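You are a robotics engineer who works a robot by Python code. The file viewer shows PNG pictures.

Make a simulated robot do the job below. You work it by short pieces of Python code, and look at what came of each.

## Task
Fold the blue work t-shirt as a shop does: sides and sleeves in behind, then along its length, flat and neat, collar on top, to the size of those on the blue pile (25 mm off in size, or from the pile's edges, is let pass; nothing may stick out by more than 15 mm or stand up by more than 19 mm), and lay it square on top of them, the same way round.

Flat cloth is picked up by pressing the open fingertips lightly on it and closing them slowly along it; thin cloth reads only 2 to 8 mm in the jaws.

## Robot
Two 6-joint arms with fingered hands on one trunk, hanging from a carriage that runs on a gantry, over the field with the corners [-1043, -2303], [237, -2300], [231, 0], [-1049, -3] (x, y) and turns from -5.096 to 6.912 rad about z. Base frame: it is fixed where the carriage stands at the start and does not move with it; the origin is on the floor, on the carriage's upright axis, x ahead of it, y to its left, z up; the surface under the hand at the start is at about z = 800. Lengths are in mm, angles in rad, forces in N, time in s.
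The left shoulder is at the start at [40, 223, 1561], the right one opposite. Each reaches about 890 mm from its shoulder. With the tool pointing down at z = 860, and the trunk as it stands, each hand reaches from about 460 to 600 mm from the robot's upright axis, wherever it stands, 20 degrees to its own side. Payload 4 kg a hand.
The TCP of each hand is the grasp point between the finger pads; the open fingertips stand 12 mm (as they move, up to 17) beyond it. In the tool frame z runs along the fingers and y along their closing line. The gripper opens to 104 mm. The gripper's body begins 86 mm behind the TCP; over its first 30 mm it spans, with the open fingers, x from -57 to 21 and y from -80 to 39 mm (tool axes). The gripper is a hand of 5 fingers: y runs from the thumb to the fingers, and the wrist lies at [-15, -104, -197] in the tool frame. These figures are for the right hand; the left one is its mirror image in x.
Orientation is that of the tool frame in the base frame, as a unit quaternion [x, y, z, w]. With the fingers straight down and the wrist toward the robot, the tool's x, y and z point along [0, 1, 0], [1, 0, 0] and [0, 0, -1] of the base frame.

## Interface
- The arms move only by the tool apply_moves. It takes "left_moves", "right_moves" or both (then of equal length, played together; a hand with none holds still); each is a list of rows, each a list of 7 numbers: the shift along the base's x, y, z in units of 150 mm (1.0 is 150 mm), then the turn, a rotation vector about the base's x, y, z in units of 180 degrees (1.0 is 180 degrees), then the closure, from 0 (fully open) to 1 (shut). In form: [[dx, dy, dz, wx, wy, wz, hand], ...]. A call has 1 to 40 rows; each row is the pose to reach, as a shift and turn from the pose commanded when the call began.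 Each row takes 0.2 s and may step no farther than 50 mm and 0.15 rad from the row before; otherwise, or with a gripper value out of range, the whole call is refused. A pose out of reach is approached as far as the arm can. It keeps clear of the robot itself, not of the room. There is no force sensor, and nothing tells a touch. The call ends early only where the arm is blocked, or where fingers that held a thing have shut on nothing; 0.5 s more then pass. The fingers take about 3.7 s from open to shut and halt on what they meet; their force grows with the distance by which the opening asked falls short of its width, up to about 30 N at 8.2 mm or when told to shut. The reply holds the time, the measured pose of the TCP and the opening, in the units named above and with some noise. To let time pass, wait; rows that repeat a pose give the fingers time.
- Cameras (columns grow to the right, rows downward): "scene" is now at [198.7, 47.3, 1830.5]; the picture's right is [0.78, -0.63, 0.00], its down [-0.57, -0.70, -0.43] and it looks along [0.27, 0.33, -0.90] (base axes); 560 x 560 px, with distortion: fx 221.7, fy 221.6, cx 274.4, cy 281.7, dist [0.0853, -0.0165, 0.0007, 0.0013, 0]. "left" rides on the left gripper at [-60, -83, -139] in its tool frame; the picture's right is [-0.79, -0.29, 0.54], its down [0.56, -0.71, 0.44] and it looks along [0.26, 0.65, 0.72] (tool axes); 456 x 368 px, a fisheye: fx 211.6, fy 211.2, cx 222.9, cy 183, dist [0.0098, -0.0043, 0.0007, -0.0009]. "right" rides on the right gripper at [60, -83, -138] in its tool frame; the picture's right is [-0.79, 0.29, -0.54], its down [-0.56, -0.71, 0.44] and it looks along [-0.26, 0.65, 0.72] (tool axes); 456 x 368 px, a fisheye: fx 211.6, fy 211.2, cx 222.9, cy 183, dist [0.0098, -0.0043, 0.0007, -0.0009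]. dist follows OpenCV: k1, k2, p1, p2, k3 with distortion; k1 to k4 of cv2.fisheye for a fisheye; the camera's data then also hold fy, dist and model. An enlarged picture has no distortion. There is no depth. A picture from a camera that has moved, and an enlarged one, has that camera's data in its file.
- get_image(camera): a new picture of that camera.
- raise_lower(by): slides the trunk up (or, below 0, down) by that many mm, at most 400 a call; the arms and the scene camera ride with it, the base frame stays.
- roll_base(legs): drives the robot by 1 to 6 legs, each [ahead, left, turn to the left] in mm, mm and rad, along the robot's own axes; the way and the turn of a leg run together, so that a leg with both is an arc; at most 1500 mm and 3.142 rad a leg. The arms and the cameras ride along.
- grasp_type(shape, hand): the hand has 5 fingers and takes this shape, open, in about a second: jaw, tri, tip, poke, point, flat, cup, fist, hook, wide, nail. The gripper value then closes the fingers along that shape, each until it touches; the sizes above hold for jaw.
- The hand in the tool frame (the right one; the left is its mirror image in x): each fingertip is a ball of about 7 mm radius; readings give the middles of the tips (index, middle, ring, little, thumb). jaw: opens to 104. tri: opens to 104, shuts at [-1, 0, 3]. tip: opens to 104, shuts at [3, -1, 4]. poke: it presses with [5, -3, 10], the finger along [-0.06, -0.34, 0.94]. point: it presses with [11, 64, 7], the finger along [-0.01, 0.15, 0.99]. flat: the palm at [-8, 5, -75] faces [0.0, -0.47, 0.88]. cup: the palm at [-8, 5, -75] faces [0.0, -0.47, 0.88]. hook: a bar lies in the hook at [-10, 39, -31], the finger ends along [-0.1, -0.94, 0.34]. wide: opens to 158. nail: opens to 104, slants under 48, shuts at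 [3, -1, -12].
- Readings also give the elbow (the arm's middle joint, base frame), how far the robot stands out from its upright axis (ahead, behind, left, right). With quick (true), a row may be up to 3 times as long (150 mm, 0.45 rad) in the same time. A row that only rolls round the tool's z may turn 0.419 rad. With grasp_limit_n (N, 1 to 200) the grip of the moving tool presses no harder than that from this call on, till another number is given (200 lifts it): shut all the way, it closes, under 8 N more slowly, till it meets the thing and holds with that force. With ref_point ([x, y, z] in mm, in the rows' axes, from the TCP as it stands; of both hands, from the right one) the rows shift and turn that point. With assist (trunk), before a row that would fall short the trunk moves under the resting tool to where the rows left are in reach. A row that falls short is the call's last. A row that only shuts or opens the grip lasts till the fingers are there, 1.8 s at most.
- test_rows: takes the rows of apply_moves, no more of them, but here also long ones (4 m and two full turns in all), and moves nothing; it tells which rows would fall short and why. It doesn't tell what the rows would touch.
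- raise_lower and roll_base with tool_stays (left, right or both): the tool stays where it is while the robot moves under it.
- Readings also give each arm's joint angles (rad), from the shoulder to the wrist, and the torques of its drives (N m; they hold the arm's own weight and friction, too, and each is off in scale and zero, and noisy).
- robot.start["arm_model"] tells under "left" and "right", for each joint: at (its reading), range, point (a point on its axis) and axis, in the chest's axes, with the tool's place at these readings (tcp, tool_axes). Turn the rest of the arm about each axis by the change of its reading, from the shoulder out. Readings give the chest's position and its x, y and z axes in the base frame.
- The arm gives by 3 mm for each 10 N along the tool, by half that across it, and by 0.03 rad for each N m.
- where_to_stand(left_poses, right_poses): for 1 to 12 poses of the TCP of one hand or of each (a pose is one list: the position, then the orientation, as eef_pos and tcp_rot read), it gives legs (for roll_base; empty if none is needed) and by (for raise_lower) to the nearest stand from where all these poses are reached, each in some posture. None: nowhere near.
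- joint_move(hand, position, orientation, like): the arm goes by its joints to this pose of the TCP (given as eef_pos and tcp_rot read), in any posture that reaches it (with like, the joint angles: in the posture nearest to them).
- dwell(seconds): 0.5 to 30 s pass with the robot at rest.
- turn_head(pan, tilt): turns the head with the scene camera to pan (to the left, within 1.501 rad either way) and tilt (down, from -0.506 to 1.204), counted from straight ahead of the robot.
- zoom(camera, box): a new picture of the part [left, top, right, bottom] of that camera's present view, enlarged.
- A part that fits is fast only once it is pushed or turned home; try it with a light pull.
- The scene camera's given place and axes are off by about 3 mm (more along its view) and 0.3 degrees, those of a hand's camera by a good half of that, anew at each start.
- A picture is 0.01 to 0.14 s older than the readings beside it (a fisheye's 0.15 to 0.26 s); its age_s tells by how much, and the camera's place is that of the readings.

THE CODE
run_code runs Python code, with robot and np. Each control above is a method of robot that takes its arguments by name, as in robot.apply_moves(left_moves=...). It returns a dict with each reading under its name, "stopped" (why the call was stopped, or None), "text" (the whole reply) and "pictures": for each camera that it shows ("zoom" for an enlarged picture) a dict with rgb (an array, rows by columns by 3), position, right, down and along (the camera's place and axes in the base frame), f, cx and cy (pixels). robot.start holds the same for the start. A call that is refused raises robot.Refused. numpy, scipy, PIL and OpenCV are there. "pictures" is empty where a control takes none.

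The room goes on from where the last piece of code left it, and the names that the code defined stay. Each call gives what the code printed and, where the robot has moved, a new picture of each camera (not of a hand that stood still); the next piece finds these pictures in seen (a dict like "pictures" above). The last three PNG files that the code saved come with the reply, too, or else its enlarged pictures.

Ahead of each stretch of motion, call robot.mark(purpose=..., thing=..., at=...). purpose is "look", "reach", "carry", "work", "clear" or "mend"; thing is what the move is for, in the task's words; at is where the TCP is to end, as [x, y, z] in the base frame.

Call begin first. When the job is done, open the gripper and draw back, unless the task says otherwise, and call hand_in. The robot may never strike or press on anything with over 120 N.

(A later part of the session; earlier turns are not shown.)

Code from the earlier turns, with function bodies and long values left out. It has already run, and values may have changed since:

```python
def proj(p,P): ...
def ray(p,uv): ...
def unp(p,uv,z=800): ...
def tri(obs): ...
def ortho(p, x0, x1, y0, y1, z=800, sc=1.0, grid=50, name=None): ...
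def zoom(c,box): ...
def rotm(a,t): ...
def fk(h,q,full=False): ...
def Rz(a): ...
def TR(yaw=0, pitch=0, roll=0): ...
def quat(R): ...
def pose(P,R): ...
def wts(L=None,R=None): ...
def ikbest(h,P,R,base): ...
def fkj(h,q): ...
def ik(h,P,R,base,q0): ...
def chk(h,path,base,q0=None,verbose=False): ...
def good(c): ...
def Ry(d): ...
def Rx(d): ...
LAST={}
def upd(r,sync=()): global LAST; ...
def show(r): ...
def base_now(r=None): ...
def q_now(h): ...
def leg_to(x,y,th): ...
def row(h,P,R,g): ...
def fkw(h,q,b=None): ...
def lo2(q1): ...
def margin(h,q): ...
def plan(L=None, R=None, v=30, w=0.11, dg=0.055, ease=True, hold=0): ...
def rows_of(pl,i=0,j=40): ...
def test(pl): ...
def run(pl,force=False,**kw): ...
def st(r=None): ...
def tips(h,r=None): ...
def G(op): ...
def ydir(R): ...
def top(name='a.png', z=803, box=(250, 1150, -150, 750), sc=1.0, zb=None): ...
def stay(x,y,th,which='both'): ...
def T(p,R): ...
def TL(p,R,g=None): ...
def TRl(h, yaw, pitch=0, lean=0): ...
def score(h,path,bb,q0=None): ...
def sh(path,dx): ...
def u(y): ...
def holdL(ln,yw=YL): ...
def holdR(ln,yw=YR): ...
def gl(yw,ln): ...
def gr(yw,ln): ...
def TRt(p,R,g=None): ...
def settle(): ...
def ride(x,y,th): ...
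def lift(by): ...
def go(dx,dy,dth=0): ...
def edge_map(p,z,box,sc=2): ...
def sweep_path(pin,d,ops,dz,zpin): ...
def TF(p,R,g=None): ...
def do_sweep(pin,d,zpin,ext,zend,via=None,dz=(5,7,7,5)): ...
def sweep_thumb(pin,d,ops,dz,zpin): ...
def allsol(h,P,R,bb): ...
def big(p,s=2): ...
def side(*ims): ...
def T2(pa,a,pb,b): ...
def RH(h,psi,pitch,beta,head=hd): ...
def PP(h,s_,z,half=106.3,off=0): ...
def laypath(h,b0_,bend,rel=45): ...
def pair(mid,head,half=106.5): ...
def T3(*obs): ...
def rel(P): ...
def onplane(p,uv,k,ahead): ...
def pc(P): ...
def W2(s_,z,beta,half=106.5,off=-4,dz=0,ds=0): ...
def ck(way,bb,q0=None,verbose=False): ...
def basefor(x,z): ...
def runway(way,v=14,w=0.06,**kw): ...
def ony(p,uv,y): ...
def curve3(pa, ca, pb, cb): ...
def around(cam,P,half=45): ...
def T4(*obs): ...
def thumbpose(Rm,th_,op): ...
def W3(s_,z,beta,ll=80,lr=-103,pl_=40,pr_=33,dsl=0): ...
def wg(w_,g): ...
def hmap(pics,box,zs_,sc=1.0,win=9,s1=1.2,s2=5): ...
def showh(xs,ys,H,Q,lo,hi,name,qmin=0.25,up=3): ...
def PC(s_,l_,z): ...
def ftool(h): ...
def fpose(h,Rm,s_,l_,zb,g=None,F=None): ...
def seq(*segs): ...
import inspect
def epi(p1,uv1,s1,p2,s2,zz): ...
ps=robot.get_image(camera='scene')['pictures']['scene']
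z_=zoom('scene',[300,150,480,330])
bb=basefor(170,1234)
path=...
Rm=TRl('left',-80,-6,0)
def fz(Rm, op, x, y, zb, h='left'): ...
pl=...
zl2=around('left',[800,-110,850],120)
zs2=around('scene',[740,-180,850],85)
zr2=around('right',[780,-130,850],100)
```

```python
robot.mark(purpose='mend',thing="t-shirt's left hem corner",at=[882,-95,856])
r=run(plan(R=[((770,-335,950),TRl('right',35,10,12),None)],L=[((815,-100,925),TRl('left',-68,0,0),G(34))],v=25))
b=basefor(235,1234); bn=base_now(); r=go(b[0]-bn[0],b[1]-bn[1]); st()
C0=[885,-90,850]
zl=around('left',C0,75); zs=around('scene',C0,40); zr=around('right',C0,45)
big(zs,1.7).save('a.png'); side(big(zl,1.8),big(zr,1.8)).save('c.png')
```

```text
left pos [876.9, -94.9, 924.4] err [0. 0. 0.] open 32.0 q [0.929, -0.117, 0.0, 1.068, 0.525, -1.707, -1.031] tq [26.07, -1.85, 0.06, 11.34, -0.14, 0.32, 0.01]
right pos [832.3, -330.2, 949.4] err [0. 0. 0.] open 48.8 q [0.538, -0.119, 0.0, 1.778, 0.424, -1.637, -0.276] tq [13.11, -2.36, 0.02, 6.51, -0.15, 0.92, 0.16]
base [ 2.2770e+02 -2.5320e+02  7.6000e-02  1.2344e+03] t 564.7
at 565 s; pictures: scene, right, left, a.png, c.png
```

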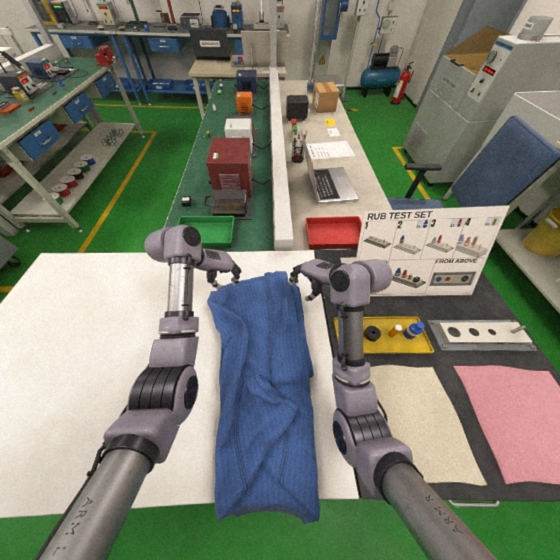

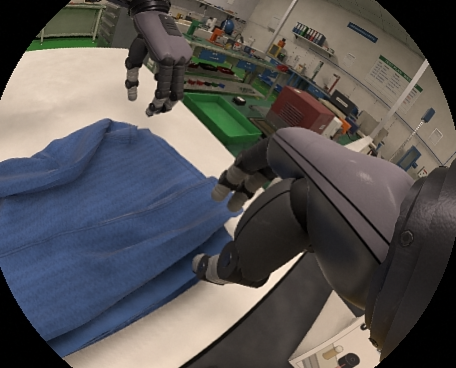

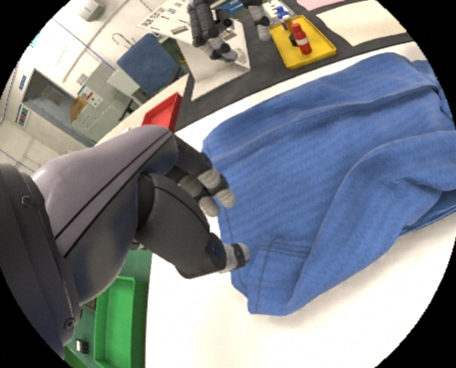

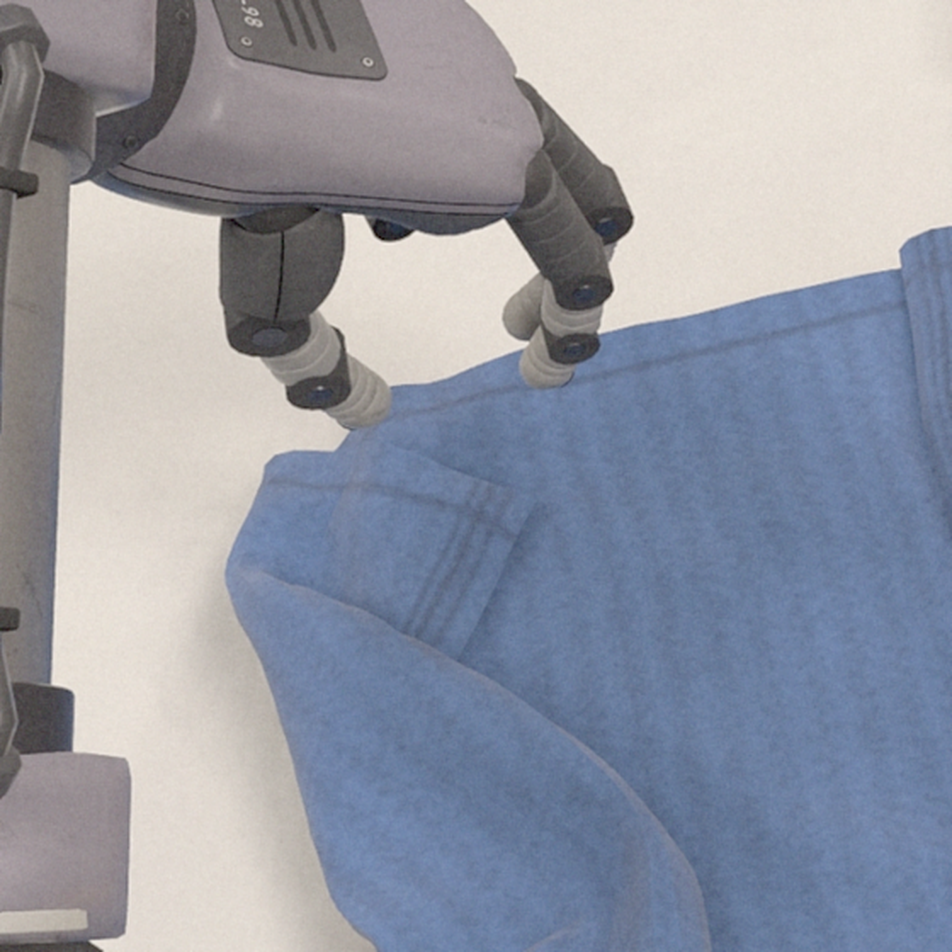

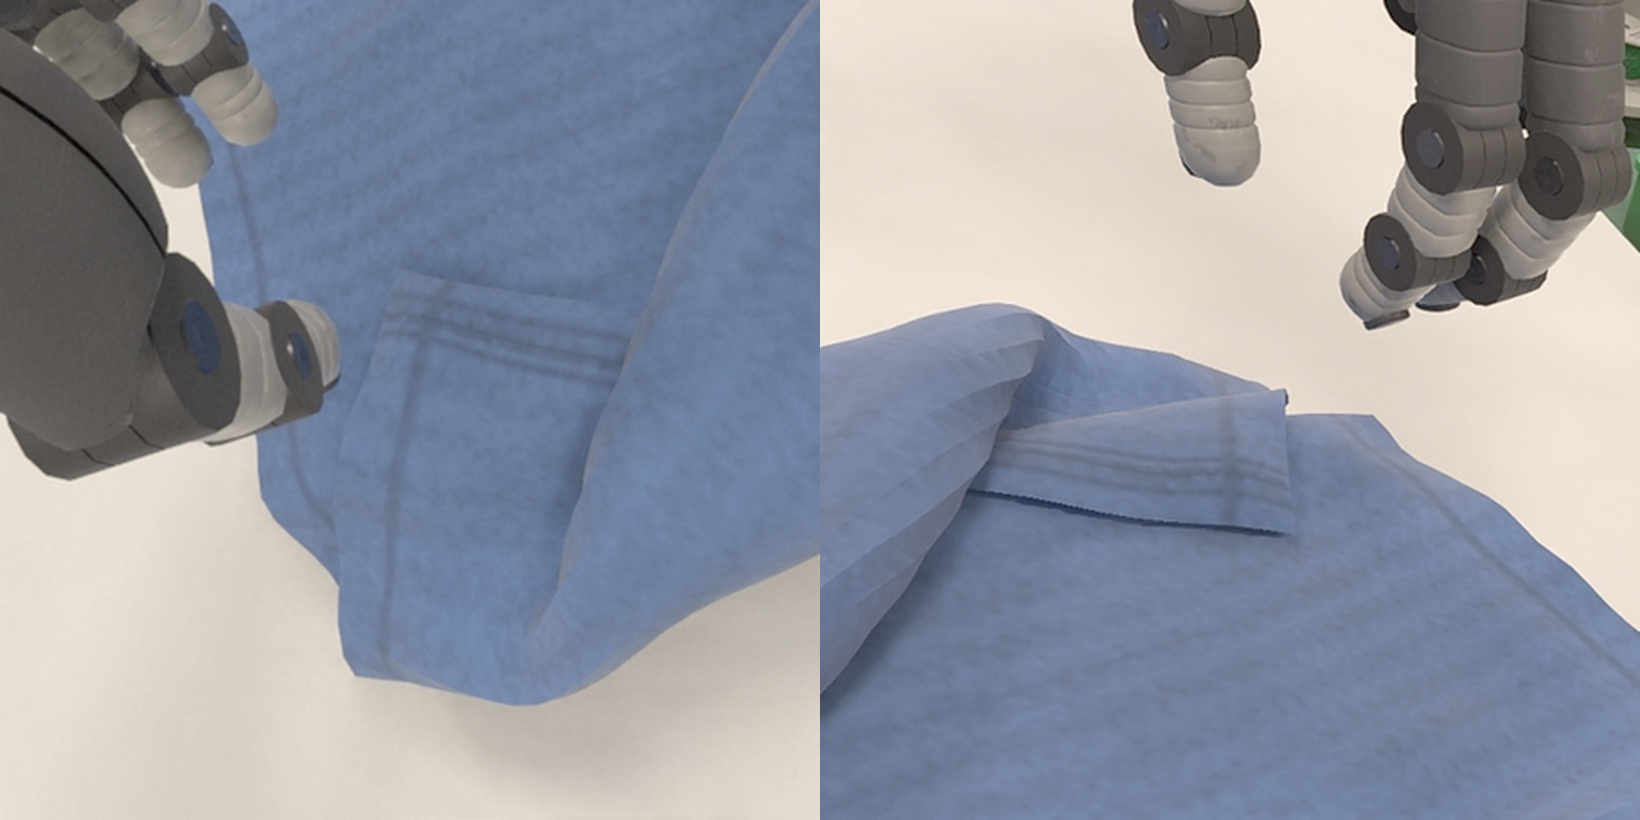

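```python
print('corner',T4((zs,(538,505),1.7),(zl,(400,270),1.8),(zr,(1290-820,533),1.8)))
print('edge in',T4((zs,(463,658),1.7),(zl,(645,308),1.8)))
print('hem pt',T4((zs,(375,432),1.7),(zl,(343,430),1.8),(zr,(1286-820,392),1.8)))
print('fold corner',T4((zs,(270,457),1.7),(zl,(355,675),1.8)))
xs,ys,H,Q=hmap([zs,zl],(830,950,-150,-20),np.arange(820,890,0.5),win=4,sc=2,s1=0.8,s2=3)
showh(xs,ys,H,Q,830,880,'a.png',up=3)
```

```text
corner (array([ 877.3, -107. ,  845.7]), np.float64(6.1))
edge in (array([821.1, -90.5, 855.4]), np.float64(9.4))
hem pt (array([892.7, -64.6, 857.5]), np.float64(12.3))
fold corner (array([903.1, -19.9, 834.5]), np.float64(8.4))
at 565 s; pictures: a.png
```

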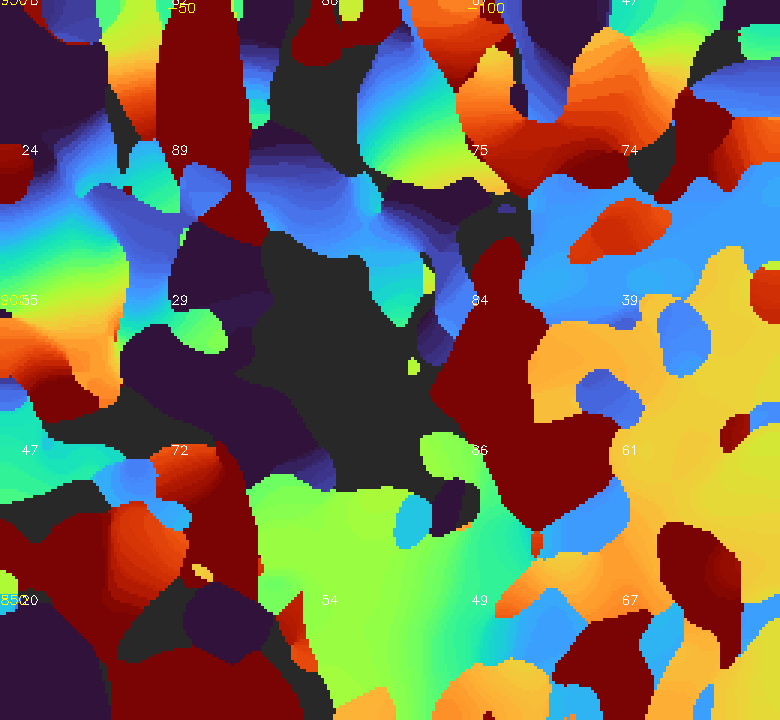

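```python
zl=around('left',C0,75); zs=around('scene',C0,40); zr=around('right',C0,45)
big(zs,1.7).save('a.png'); side(big(zl,1.8),big(zr,1.8)).save('c.png')
xs,ys,H,Q=hmap([zs,zl],(830,950,-150,-20),np.arange(820,890,0.5),win=4,sc=2,s1=0.8,s2=3)
showh(xs,ys,H,Q,830,880,'b.png',up=3)
```

```text
at 565 s; pictures: a.png, c.png, b.png
```

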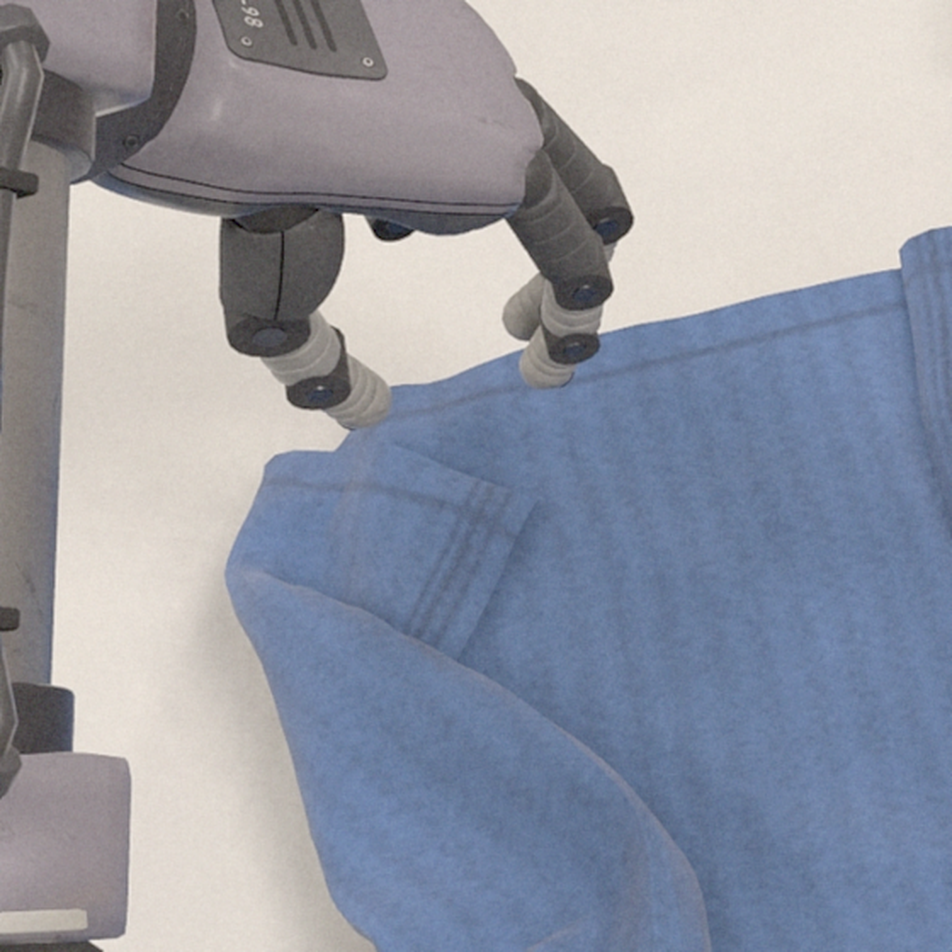

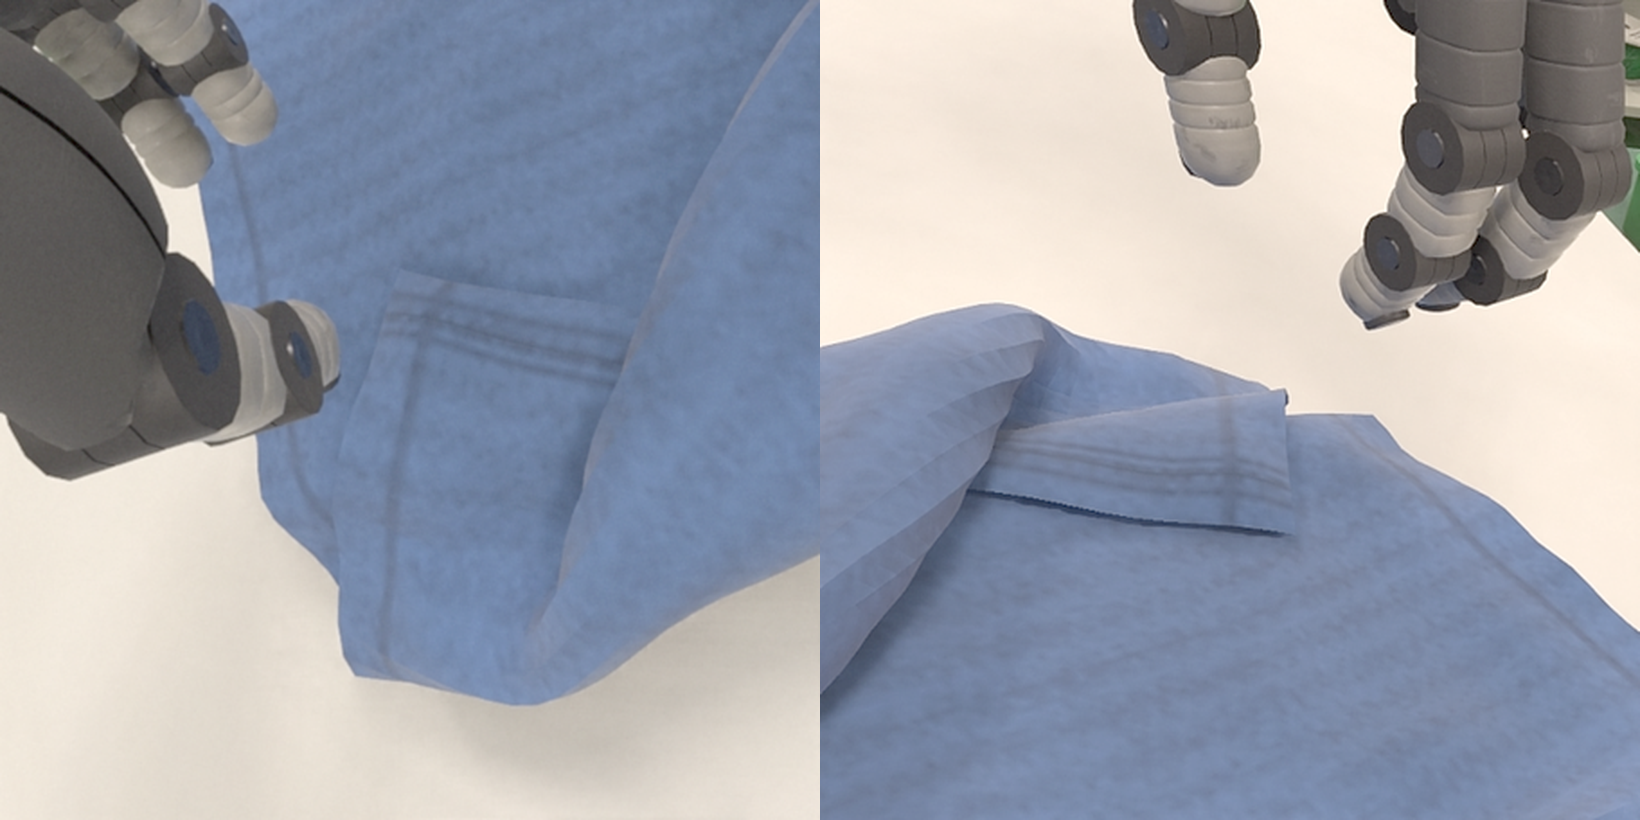

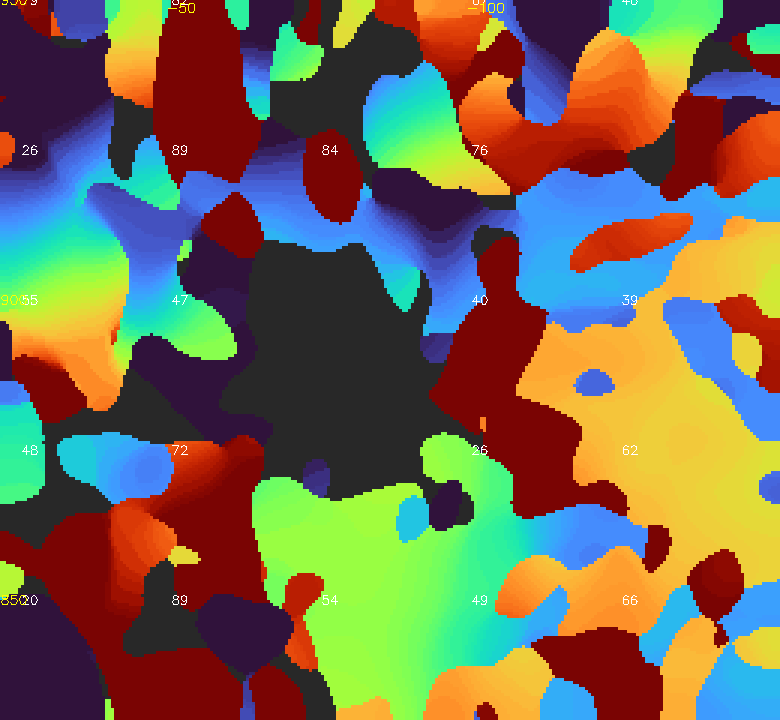

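```python
print('corner LR',T4((zl,(400,270),1.8),(zr,(1290-820,533),1.8)))
for nm,uv in [('corner',(400,270)),('edge',(520,290)),('edge2',(630,305)),('hem',(343,430)),('roll',(590,460))]: print(nm,np.round(unp(zl,np.array(uv)/1.8,848),1))
print('scene corner',np.round(unp(zs,np.array((538,505))/1.7,848),1),'right',np.round(unp(zr,np.array((470,533))/1.8,848),1))
print(np.round(tips('left')))
```

```text
corner LR (array([ 876.2, -106.3,  844.5]), np.float64(0.7))
corner [ 875.1 -105.3  848. ]
edge [845.5 -96.6 848. ]
edge2 [822.2 -90.5 848. ]
hem [893.2 -68.1 848. ]
roll [836.2 -59.8 848. ]
scene corner [ 879.4 -108.1  848. ] right [ 873.6 -110.3  848. ]
[[ 879. -120.  920.]
 [ 895. -114.  919.]
 [ 899.  -79.  980.]
 [ 912.  -70.  986.]
 [ 867.  -71.  921.]]
at 565 s; pictures: none, as the robot has not moved
```

```python
Rp=TRl('left',-84,0,0)
for be in (-20,-30):
    Re=Ry(be)@TRl('left',-68,0,0)
    print(be,test(plan(L=[((868,-96,855),Rp,None),((900,-140,900),Ry(be/2)@TRl('left',-76,0,0),None),((960,-215,890),Re,None),((975,-175,860),Re,None)]))[0][:200])
robot.mark(purpose='mend',thing="t-shirt's left hem corner",at=[868,-96,855])
pl=seq(dict(L=[((868,-96,880),Rp,G(33)),((868,-96,855),None,None)],v=13),dict(L=[(None,None,1.0)],dg=0.05,hold=2),dict(L=[((880,-110,880),Ry(-5)@TRl('left',-81,0,0),None)],v=10))
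print(test(pl)); r=run(pl); st()
C0=[870,-100,860]
zl=around('left',C0,90); zs=around('scene',C0,50); zr=around('right',C0,60)
big(zs,1.7).save('a.png'); side(big(zl,1.8),big(zr,1.8)).save('c.png')
```

```text
-20 every row is in reach
-30 every row is in reach
['every row is in reach']
left pos [880.2, -110.2, 880.0] err [ 0.2 -0.2  0. ] open 0.0 q [0.929, -0.133, 0.0, 0.925, 0.552, -1.628, -1.321] tq [26.76, -1.96, 0.07, 10.67, -0.1, 0.33, 0.0]
right pos [833.3, -330.1, 949.9] err [1.  0.1 0.5] open 48.8 q [0.538, -0.119, 0.0, 1.778, 0.424, -1.637, -0.276] tq [12.9, -2.59, 0.11, 5.96, -0.17, 0.84, 0.1]
base [ 2.2840e+02 -2.5310e+02  7.6000e-02  1.2344e+03] t 570.1
at 570 s; pictures: scene, left, a.png, c.png
```

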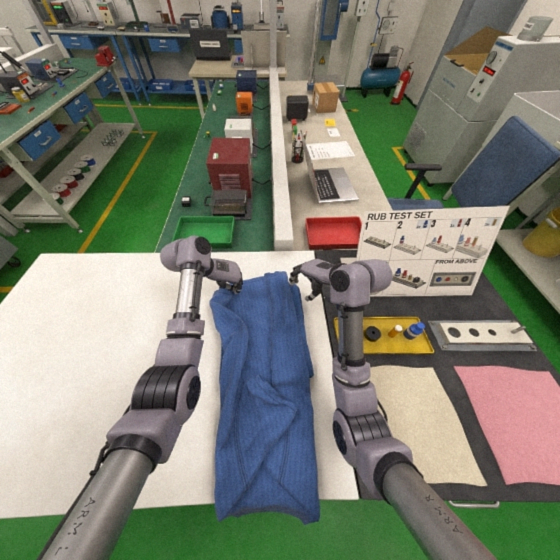

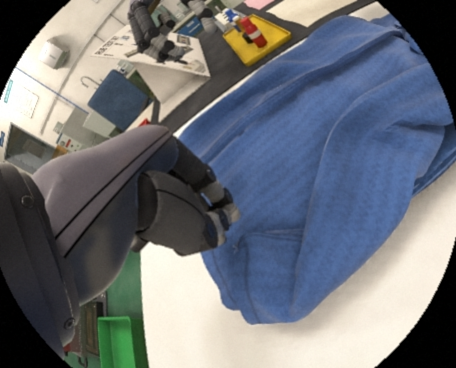

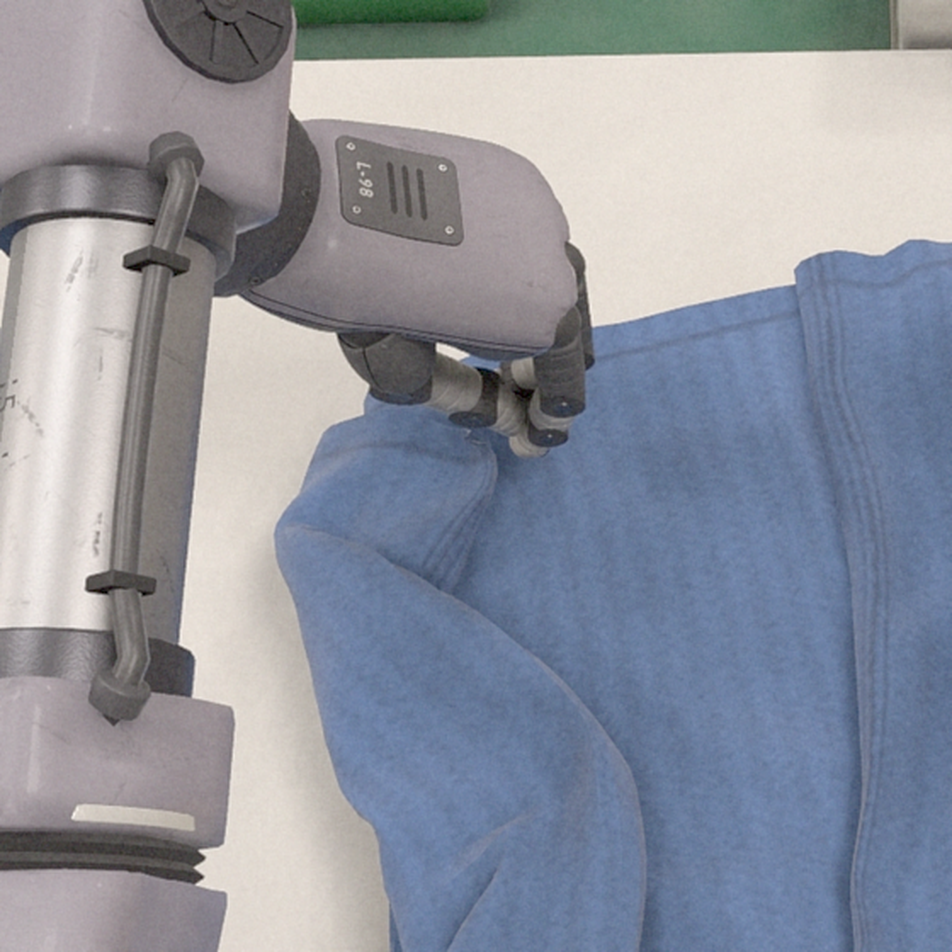

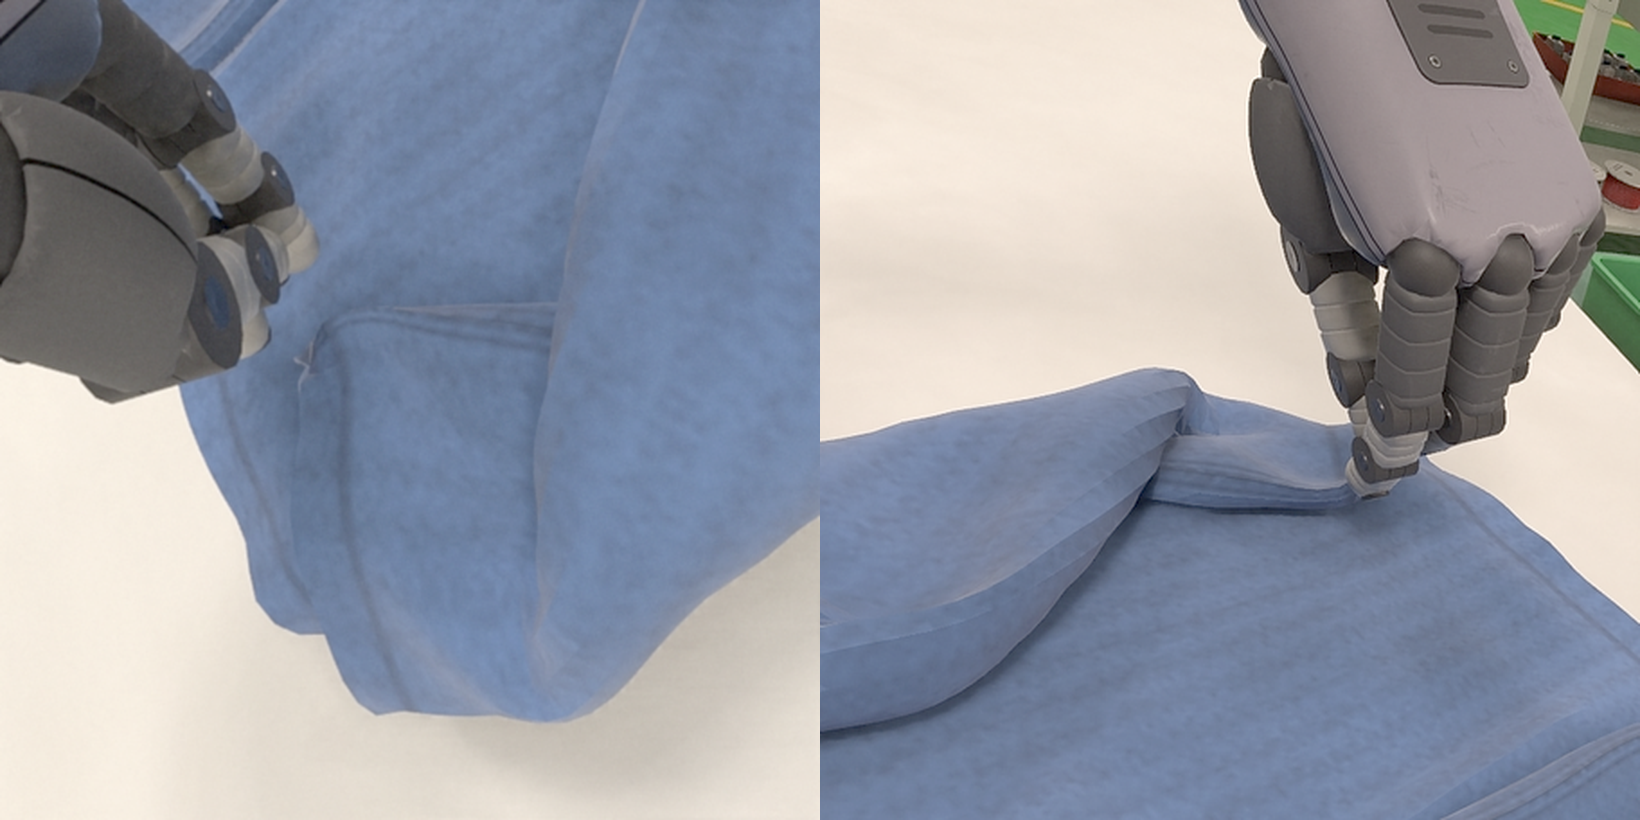

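```python
for nm,uv,z in [('corner',(300,360),850),('bend',(345,315),855),('edge',(450,305),855),('edge2',(553,303),853),('hem',(297,480),855),('roll',(540,460),862)]: print(nm,np.round(unp(zl,np.array(uv)/1.8,z),1))
for nm,uv,z in [('base',(1250-820,508),846),('base2',(1330-820,507),846),('base3',(1160-820,500),846)]: print(nm,np.round(unp(zr,np.array(uv)/1.8,z),1))
print(T4((zl,(557,303),1.8),(zr,(1160-820,483),1.8)))
```

```text
corner [ 894.5 -103.8  850. ]
bend [ 875.8 -107.8  855. ]
edge [848.9 -99.5 855. ]
edge2 [827.8 -91.9 853. ]
hem [898.9 -75.  855. ]
roll [839.6 -62.6 862. ]
base [849.1 -96.7 846. ]
base2 [874.  -99.5 846. ]
base3 [825.2 -89.5 846. ]
(array([825.7, -91. , 854. ]), np.float64(3.1))
at 570 s; pictures: none, as the robot has not moved
```

```python
robot.mark(purpose='mend',thing="t-shirt's left hem corner",at=[869,-98,854])
Rp=TRl('left',-86,0,0)
pl=seq(dict(L=[((870,-98,878),Rp,G(36))],dg=0.07),dict(L=[((869,-98,854),None,None)],v=12),dict(L=[(None,None,1.0)],dg=0.05,hold=2))
r=run(pl); print(LAST['left_opening'],np.round(tips('left')))
C0=[870,-100,860]
zl=around('left',C0,90); zr=around('right',C0,50)
side(big(zl,1.8),big(zr,1.8)).save('c.png')
```

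```text
5.3 [[ 865. -111.  850.]
 [ 881. -103.  853.]
 [ 896.  -92.  920.]
 [ 912.  -88.  925.]
 [ 870.  -97.  856.]]
at 575 s; pictures: scene, left, c.png
```

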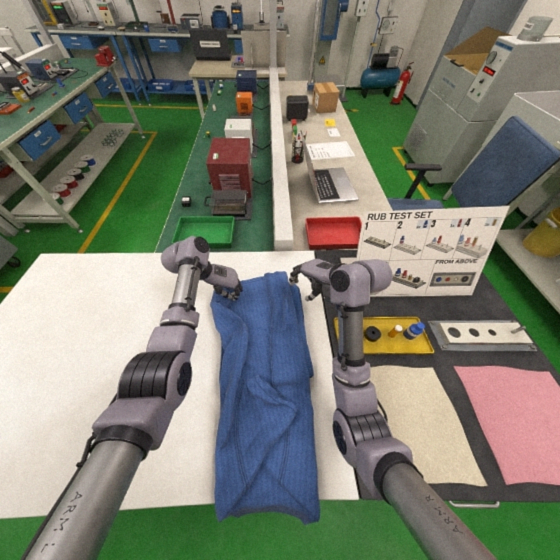

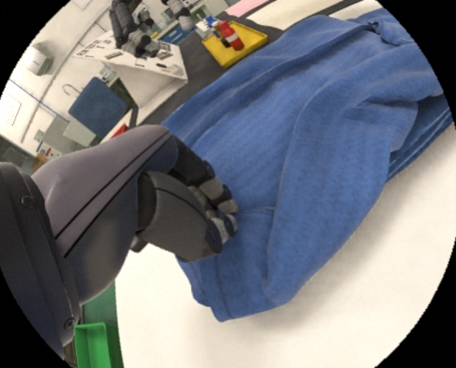

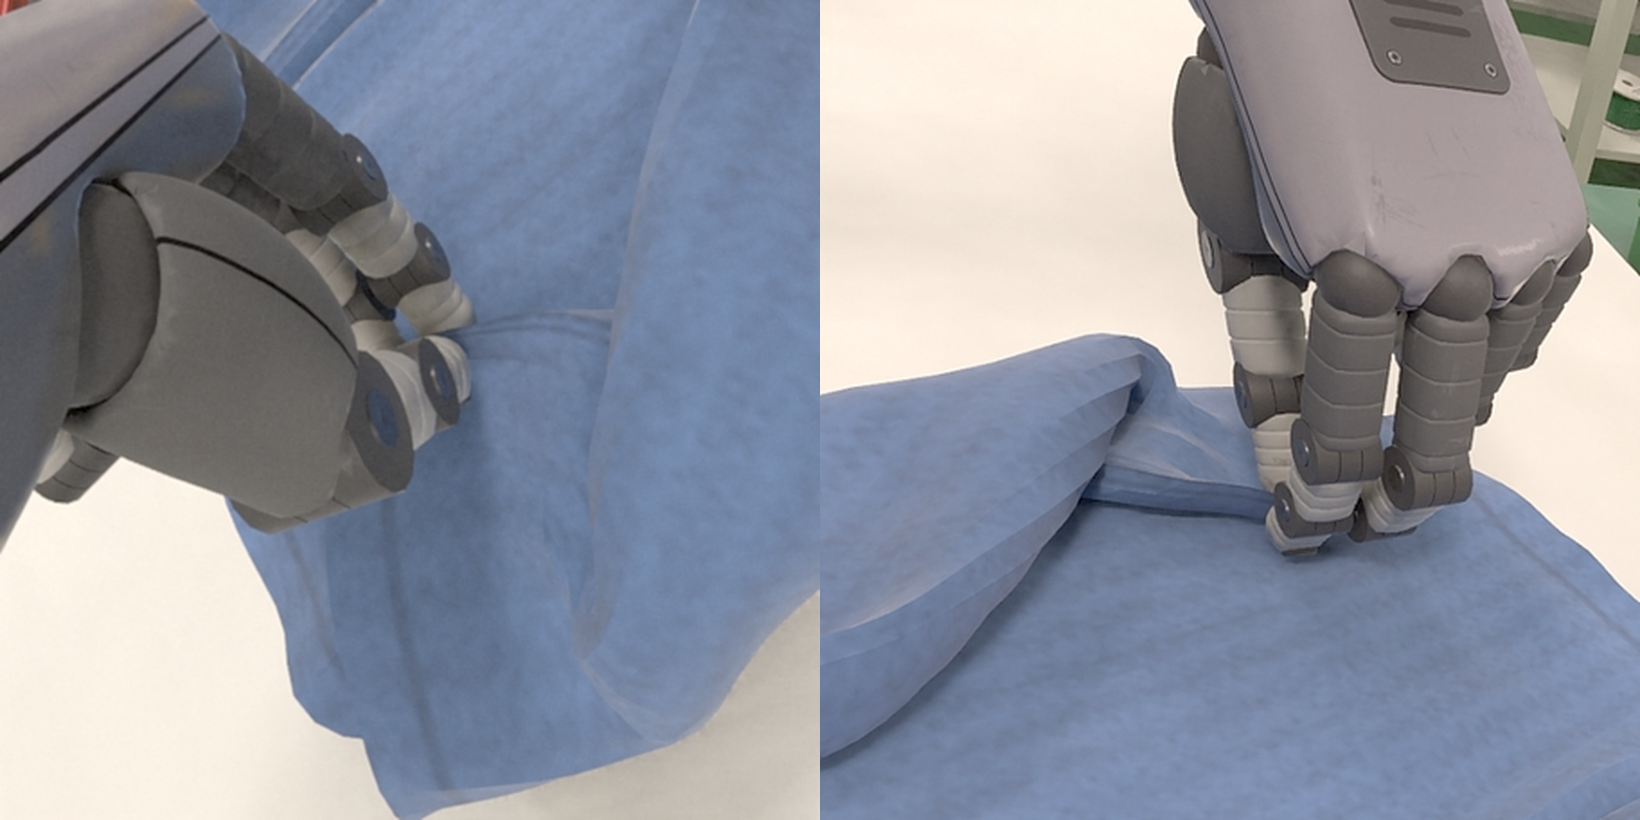

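```python
robot.mark(purpose='mend',thing="t-shirt's left hem corner",at=[935,-185,888])
pl=plan(L=[((880,-115,875),Ry(-5)@TRl('left',-82,0,0),None),((908,-155,890),Ry(-13)@TRl('left',-76,0,0),None),((932,-185,888),Ry(-20)@TRl('left',-72,0,0),None)],R=[(None,None,None),((825,-345,950),None,None),((815,-360,950),None,None)],v=10,w=0.07)
print(test(pl)); r=run(pl); st()
C0=[800,-160,850]
zl=around('left',[820,-130,850],130); zs=around('scene',C0,90); zr=around('right',[800,-150,850],120)
big(zs,1.7).save('a.png'); side(big(zl,1.8),big(zr,1.8)).save('c.png')
```

```text
['every row is in reach']
left pos [933.1, -184.6, 888.5] err [1.1 0.4 0.5] open 2.3 q [0.873, -0.274, 0.0, 0.963, 0.407, -1.278, -1.288] tq [25.28, -3.99, 0.14, 11.36, -0.05, 0.52, -0.03]
right pos [815.7, -359.9, 949.9] err [ 0.7  0.1 -0.1] open 48.8 q [0.487, -0.03, 0.0, 1.871, 0.515, -1.665, -0.239] tq [13.25, -0.81, -0.62, 6.18, -0.2, 0.91, 0.12]
base [ 2.2830e+02 -2.5310e+02  7.6000e-02  1.2344e+03] t 577.9
at 578 s; pictures: scene, right, left, a.png, c.png
```

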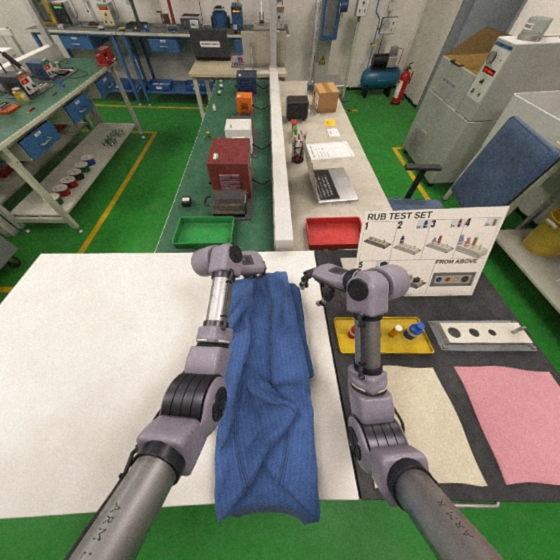

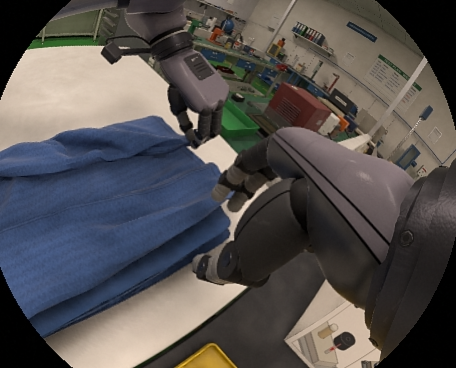

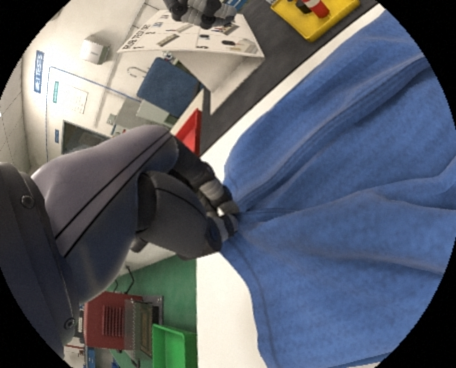

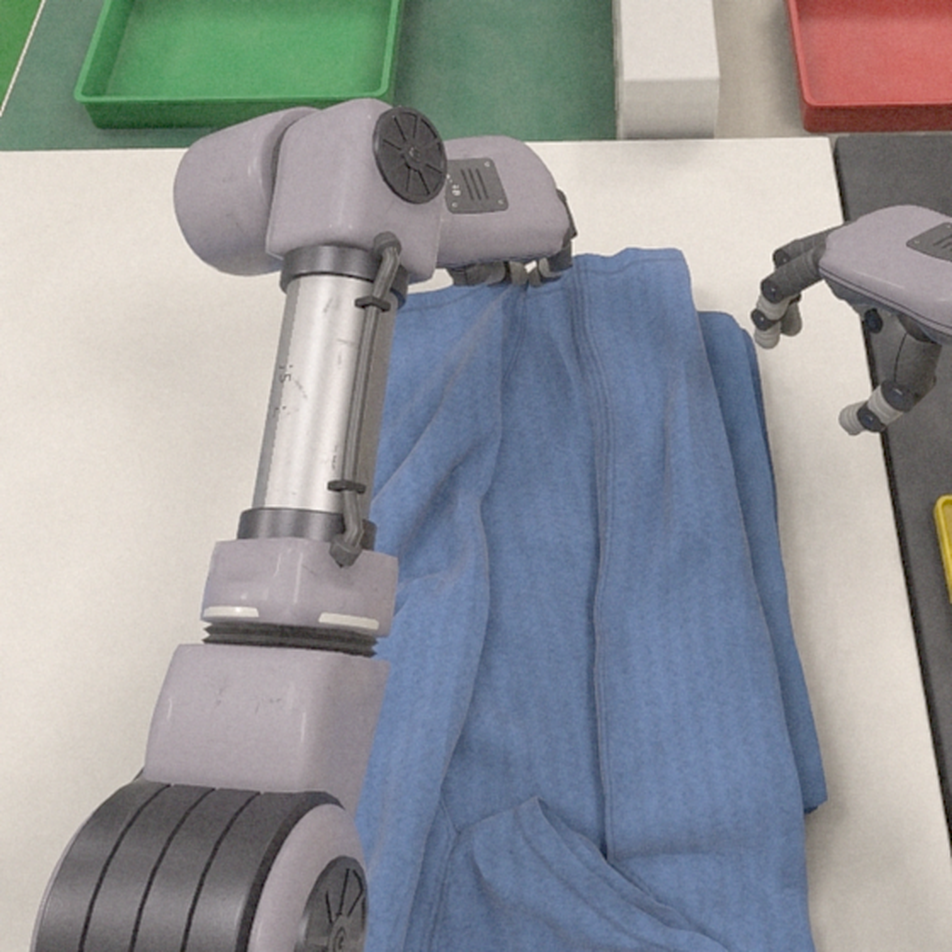

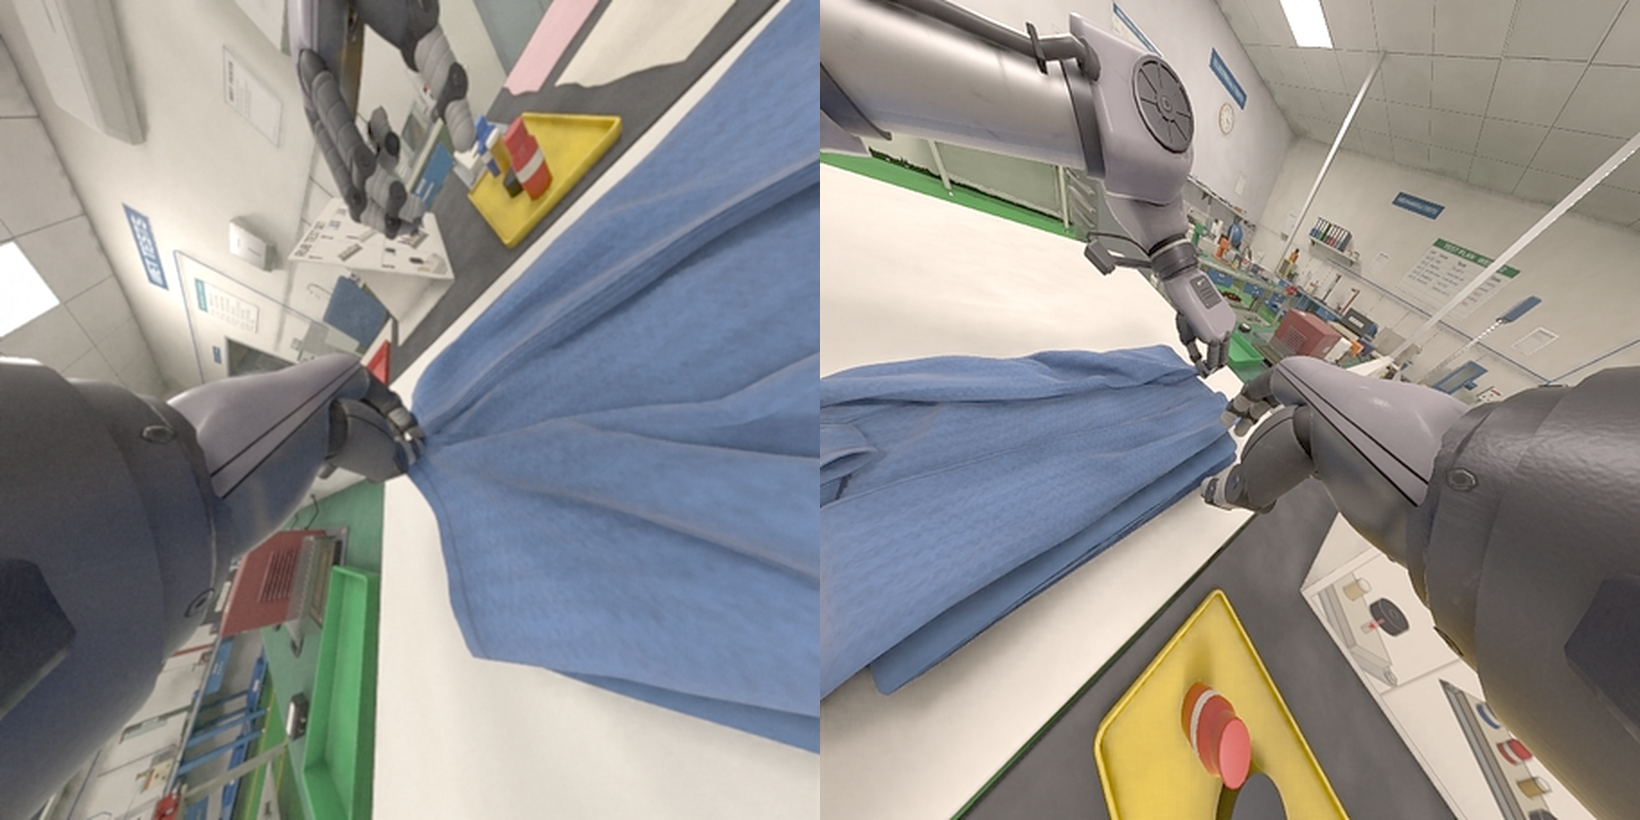

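```python
pl=plan(L=[((940,-208,935),Ry(-24)@TRl('left',-70,0,0),None)],v=10,w=0.07)
print(test(pl)); r=run(pl); st()
zl=robot.get_image(camera='left')['pictures']['left']; zs=around('scene',[780,-170,850],90); zr=around('right',[790,-150,860],95)
big(zs,1.7).save('a.png'); side(big(zl,1.8),big(zr,1.8)).save('c.png')
```

```text
['every row is in reach']
left pos [940.6, -208.4, 935.1] err [ 0.6 -0.4  0.1] open 2.3 q [0.874, -0.333, 0.0, 1.061, 0.339, -1.285, -1.232] tq [25.88, -4.05, 0.22, 11.13, -0.09, 0.81, -0.04]
right pos [815.7, -359.8, 949.9] err [ 0.7  0.2 -0.1] open 48.8 q [0.487, -0.03, 0.0, 1.871, 0.515, -1.665, -0.239] tq [12.05, -0.24, 0.09, 5.78, -0.18, 0.98, 0.2]
base [ 2.2830e+02 -2.5310e+02  7.6000e-02  1.2344e+03] t 583.5
at 584 s; pictures: scene, left, a.png, c.png
```

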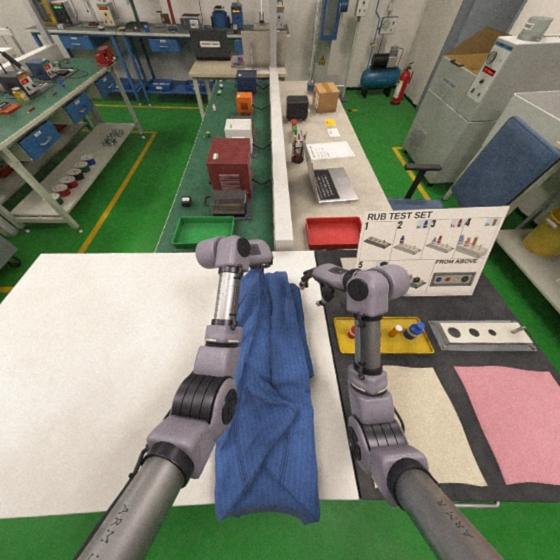

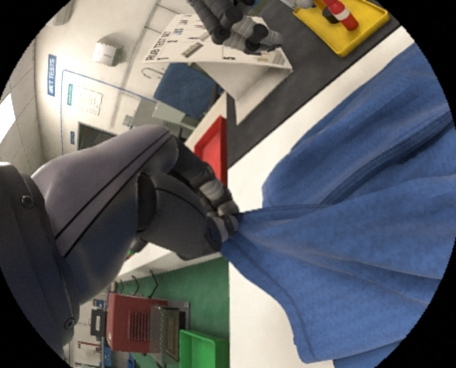

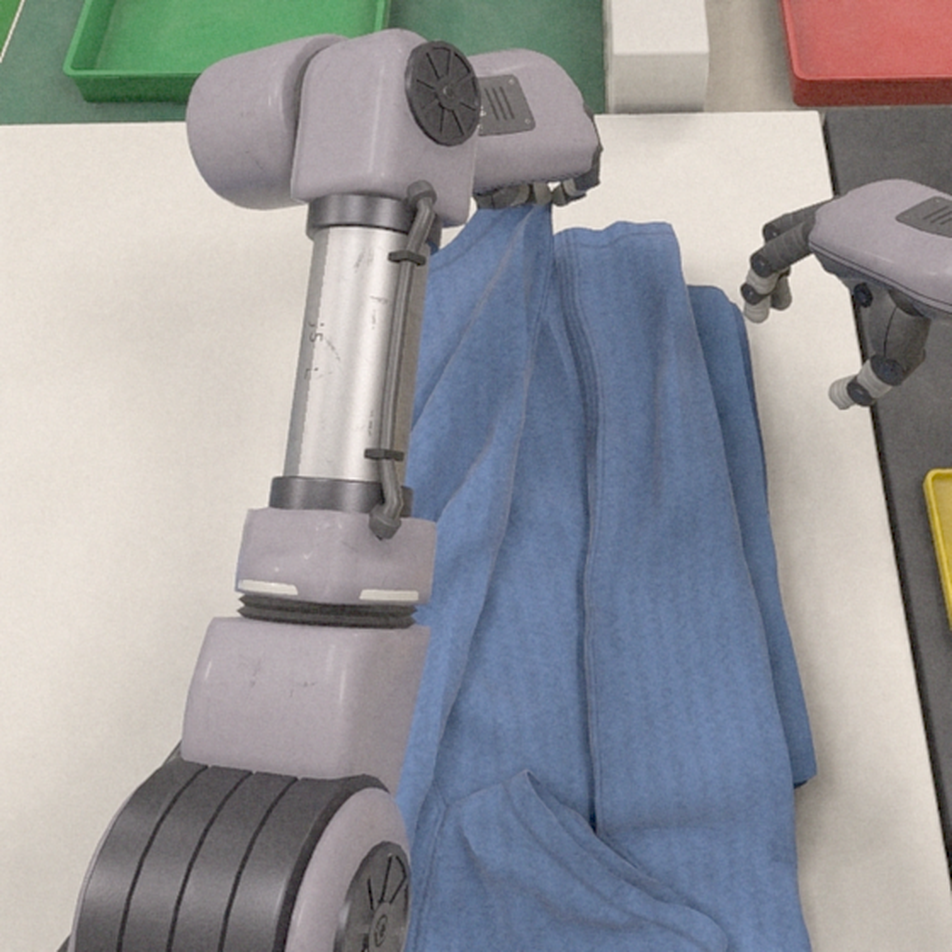

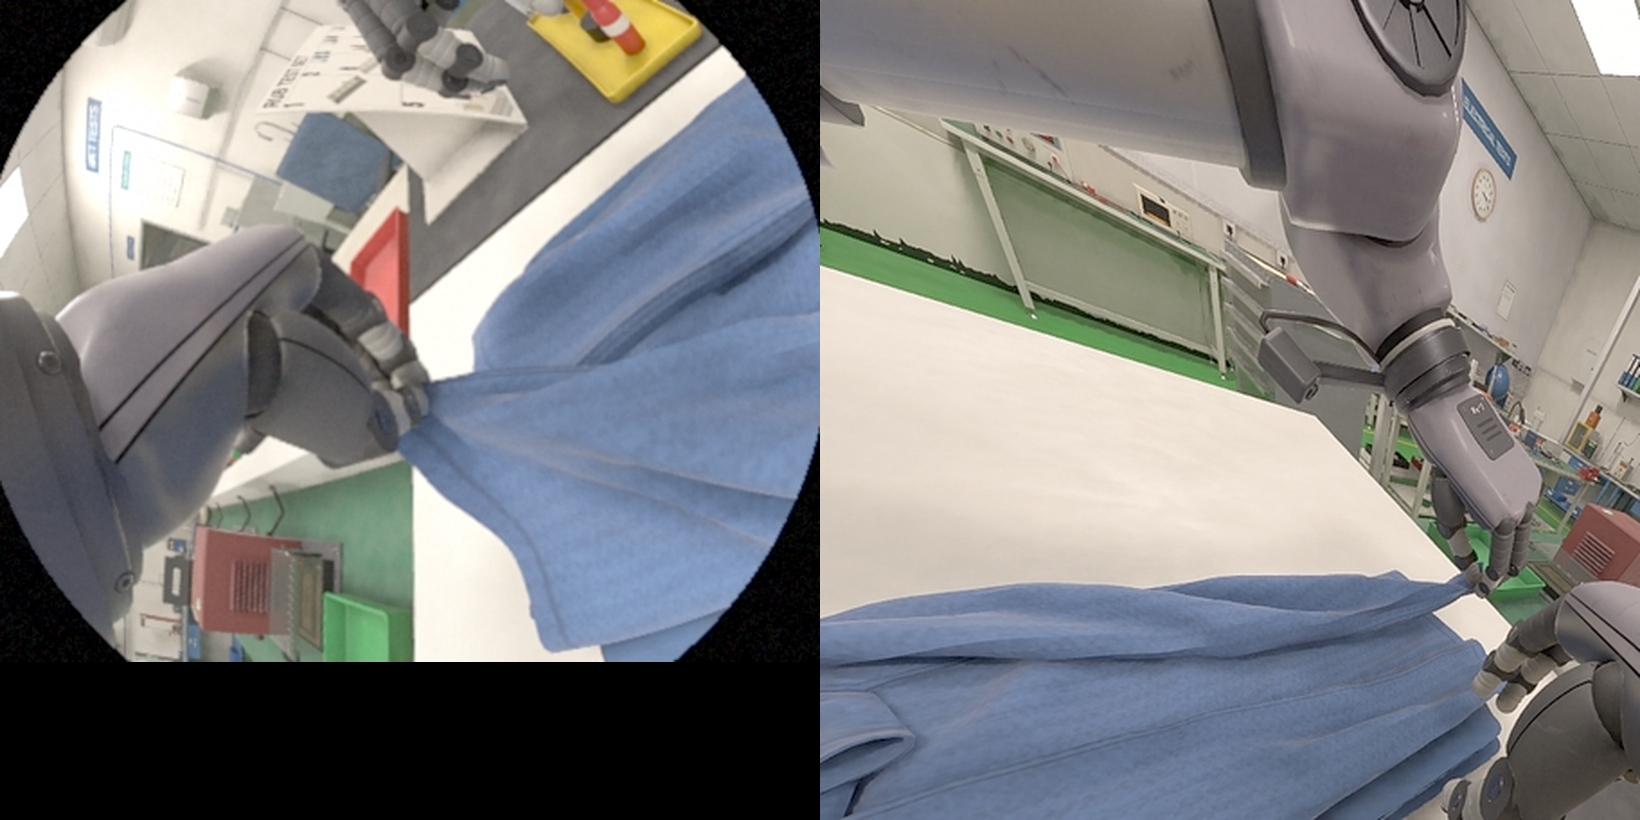

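```python
C0=[610,-190,855]
zs=around('scene',C0,55); zr=around('right',C0,60)
big(zs,1.7).save('a.png'); big(zr,2).save('b.png')
for nm,Rm in [('y90p30',TRl('right',90,30,0)),('y90p45',TRl('right',90,45,0)),('y100p45',TRl('right',100,45,0)),('y90p45l20',TRl('right',90,45,20)),('y110p30',TRl('right',110,30,0)),('y110p50',TRl('right',110,50,10))]:
    print(nm,test(plan(R=[((650,-260,920),Rm,None),((612,-192,868),Rm,None),((598,-240,868),Rm,None)]))[0][:220])
```

```text
y90p30 right hand would fall short: row 12, 13, 14, 15, 16 (row 12: the arm would meet the robot's body; short by 12.0 mm and 0.0 rad; another posture of the arm reaches the last pose; with assist the robot looks for a place fr
y90p45 every row is in reach
y100p45 every row is in reach
y90p45l20 every row is in reach
y110p30 right hand would fall short: row 14, 15, 16, 17, 18, 19 (row 14: joint 5 at its end (1 is at the shoulder); short by 11.0 mm and 0.017 rad; another posture of the arm reaches the last pose; with assist the robot looks fo
y110p50 every row is in reach
at 584 s; pictures: scene, a.png, b.png
```

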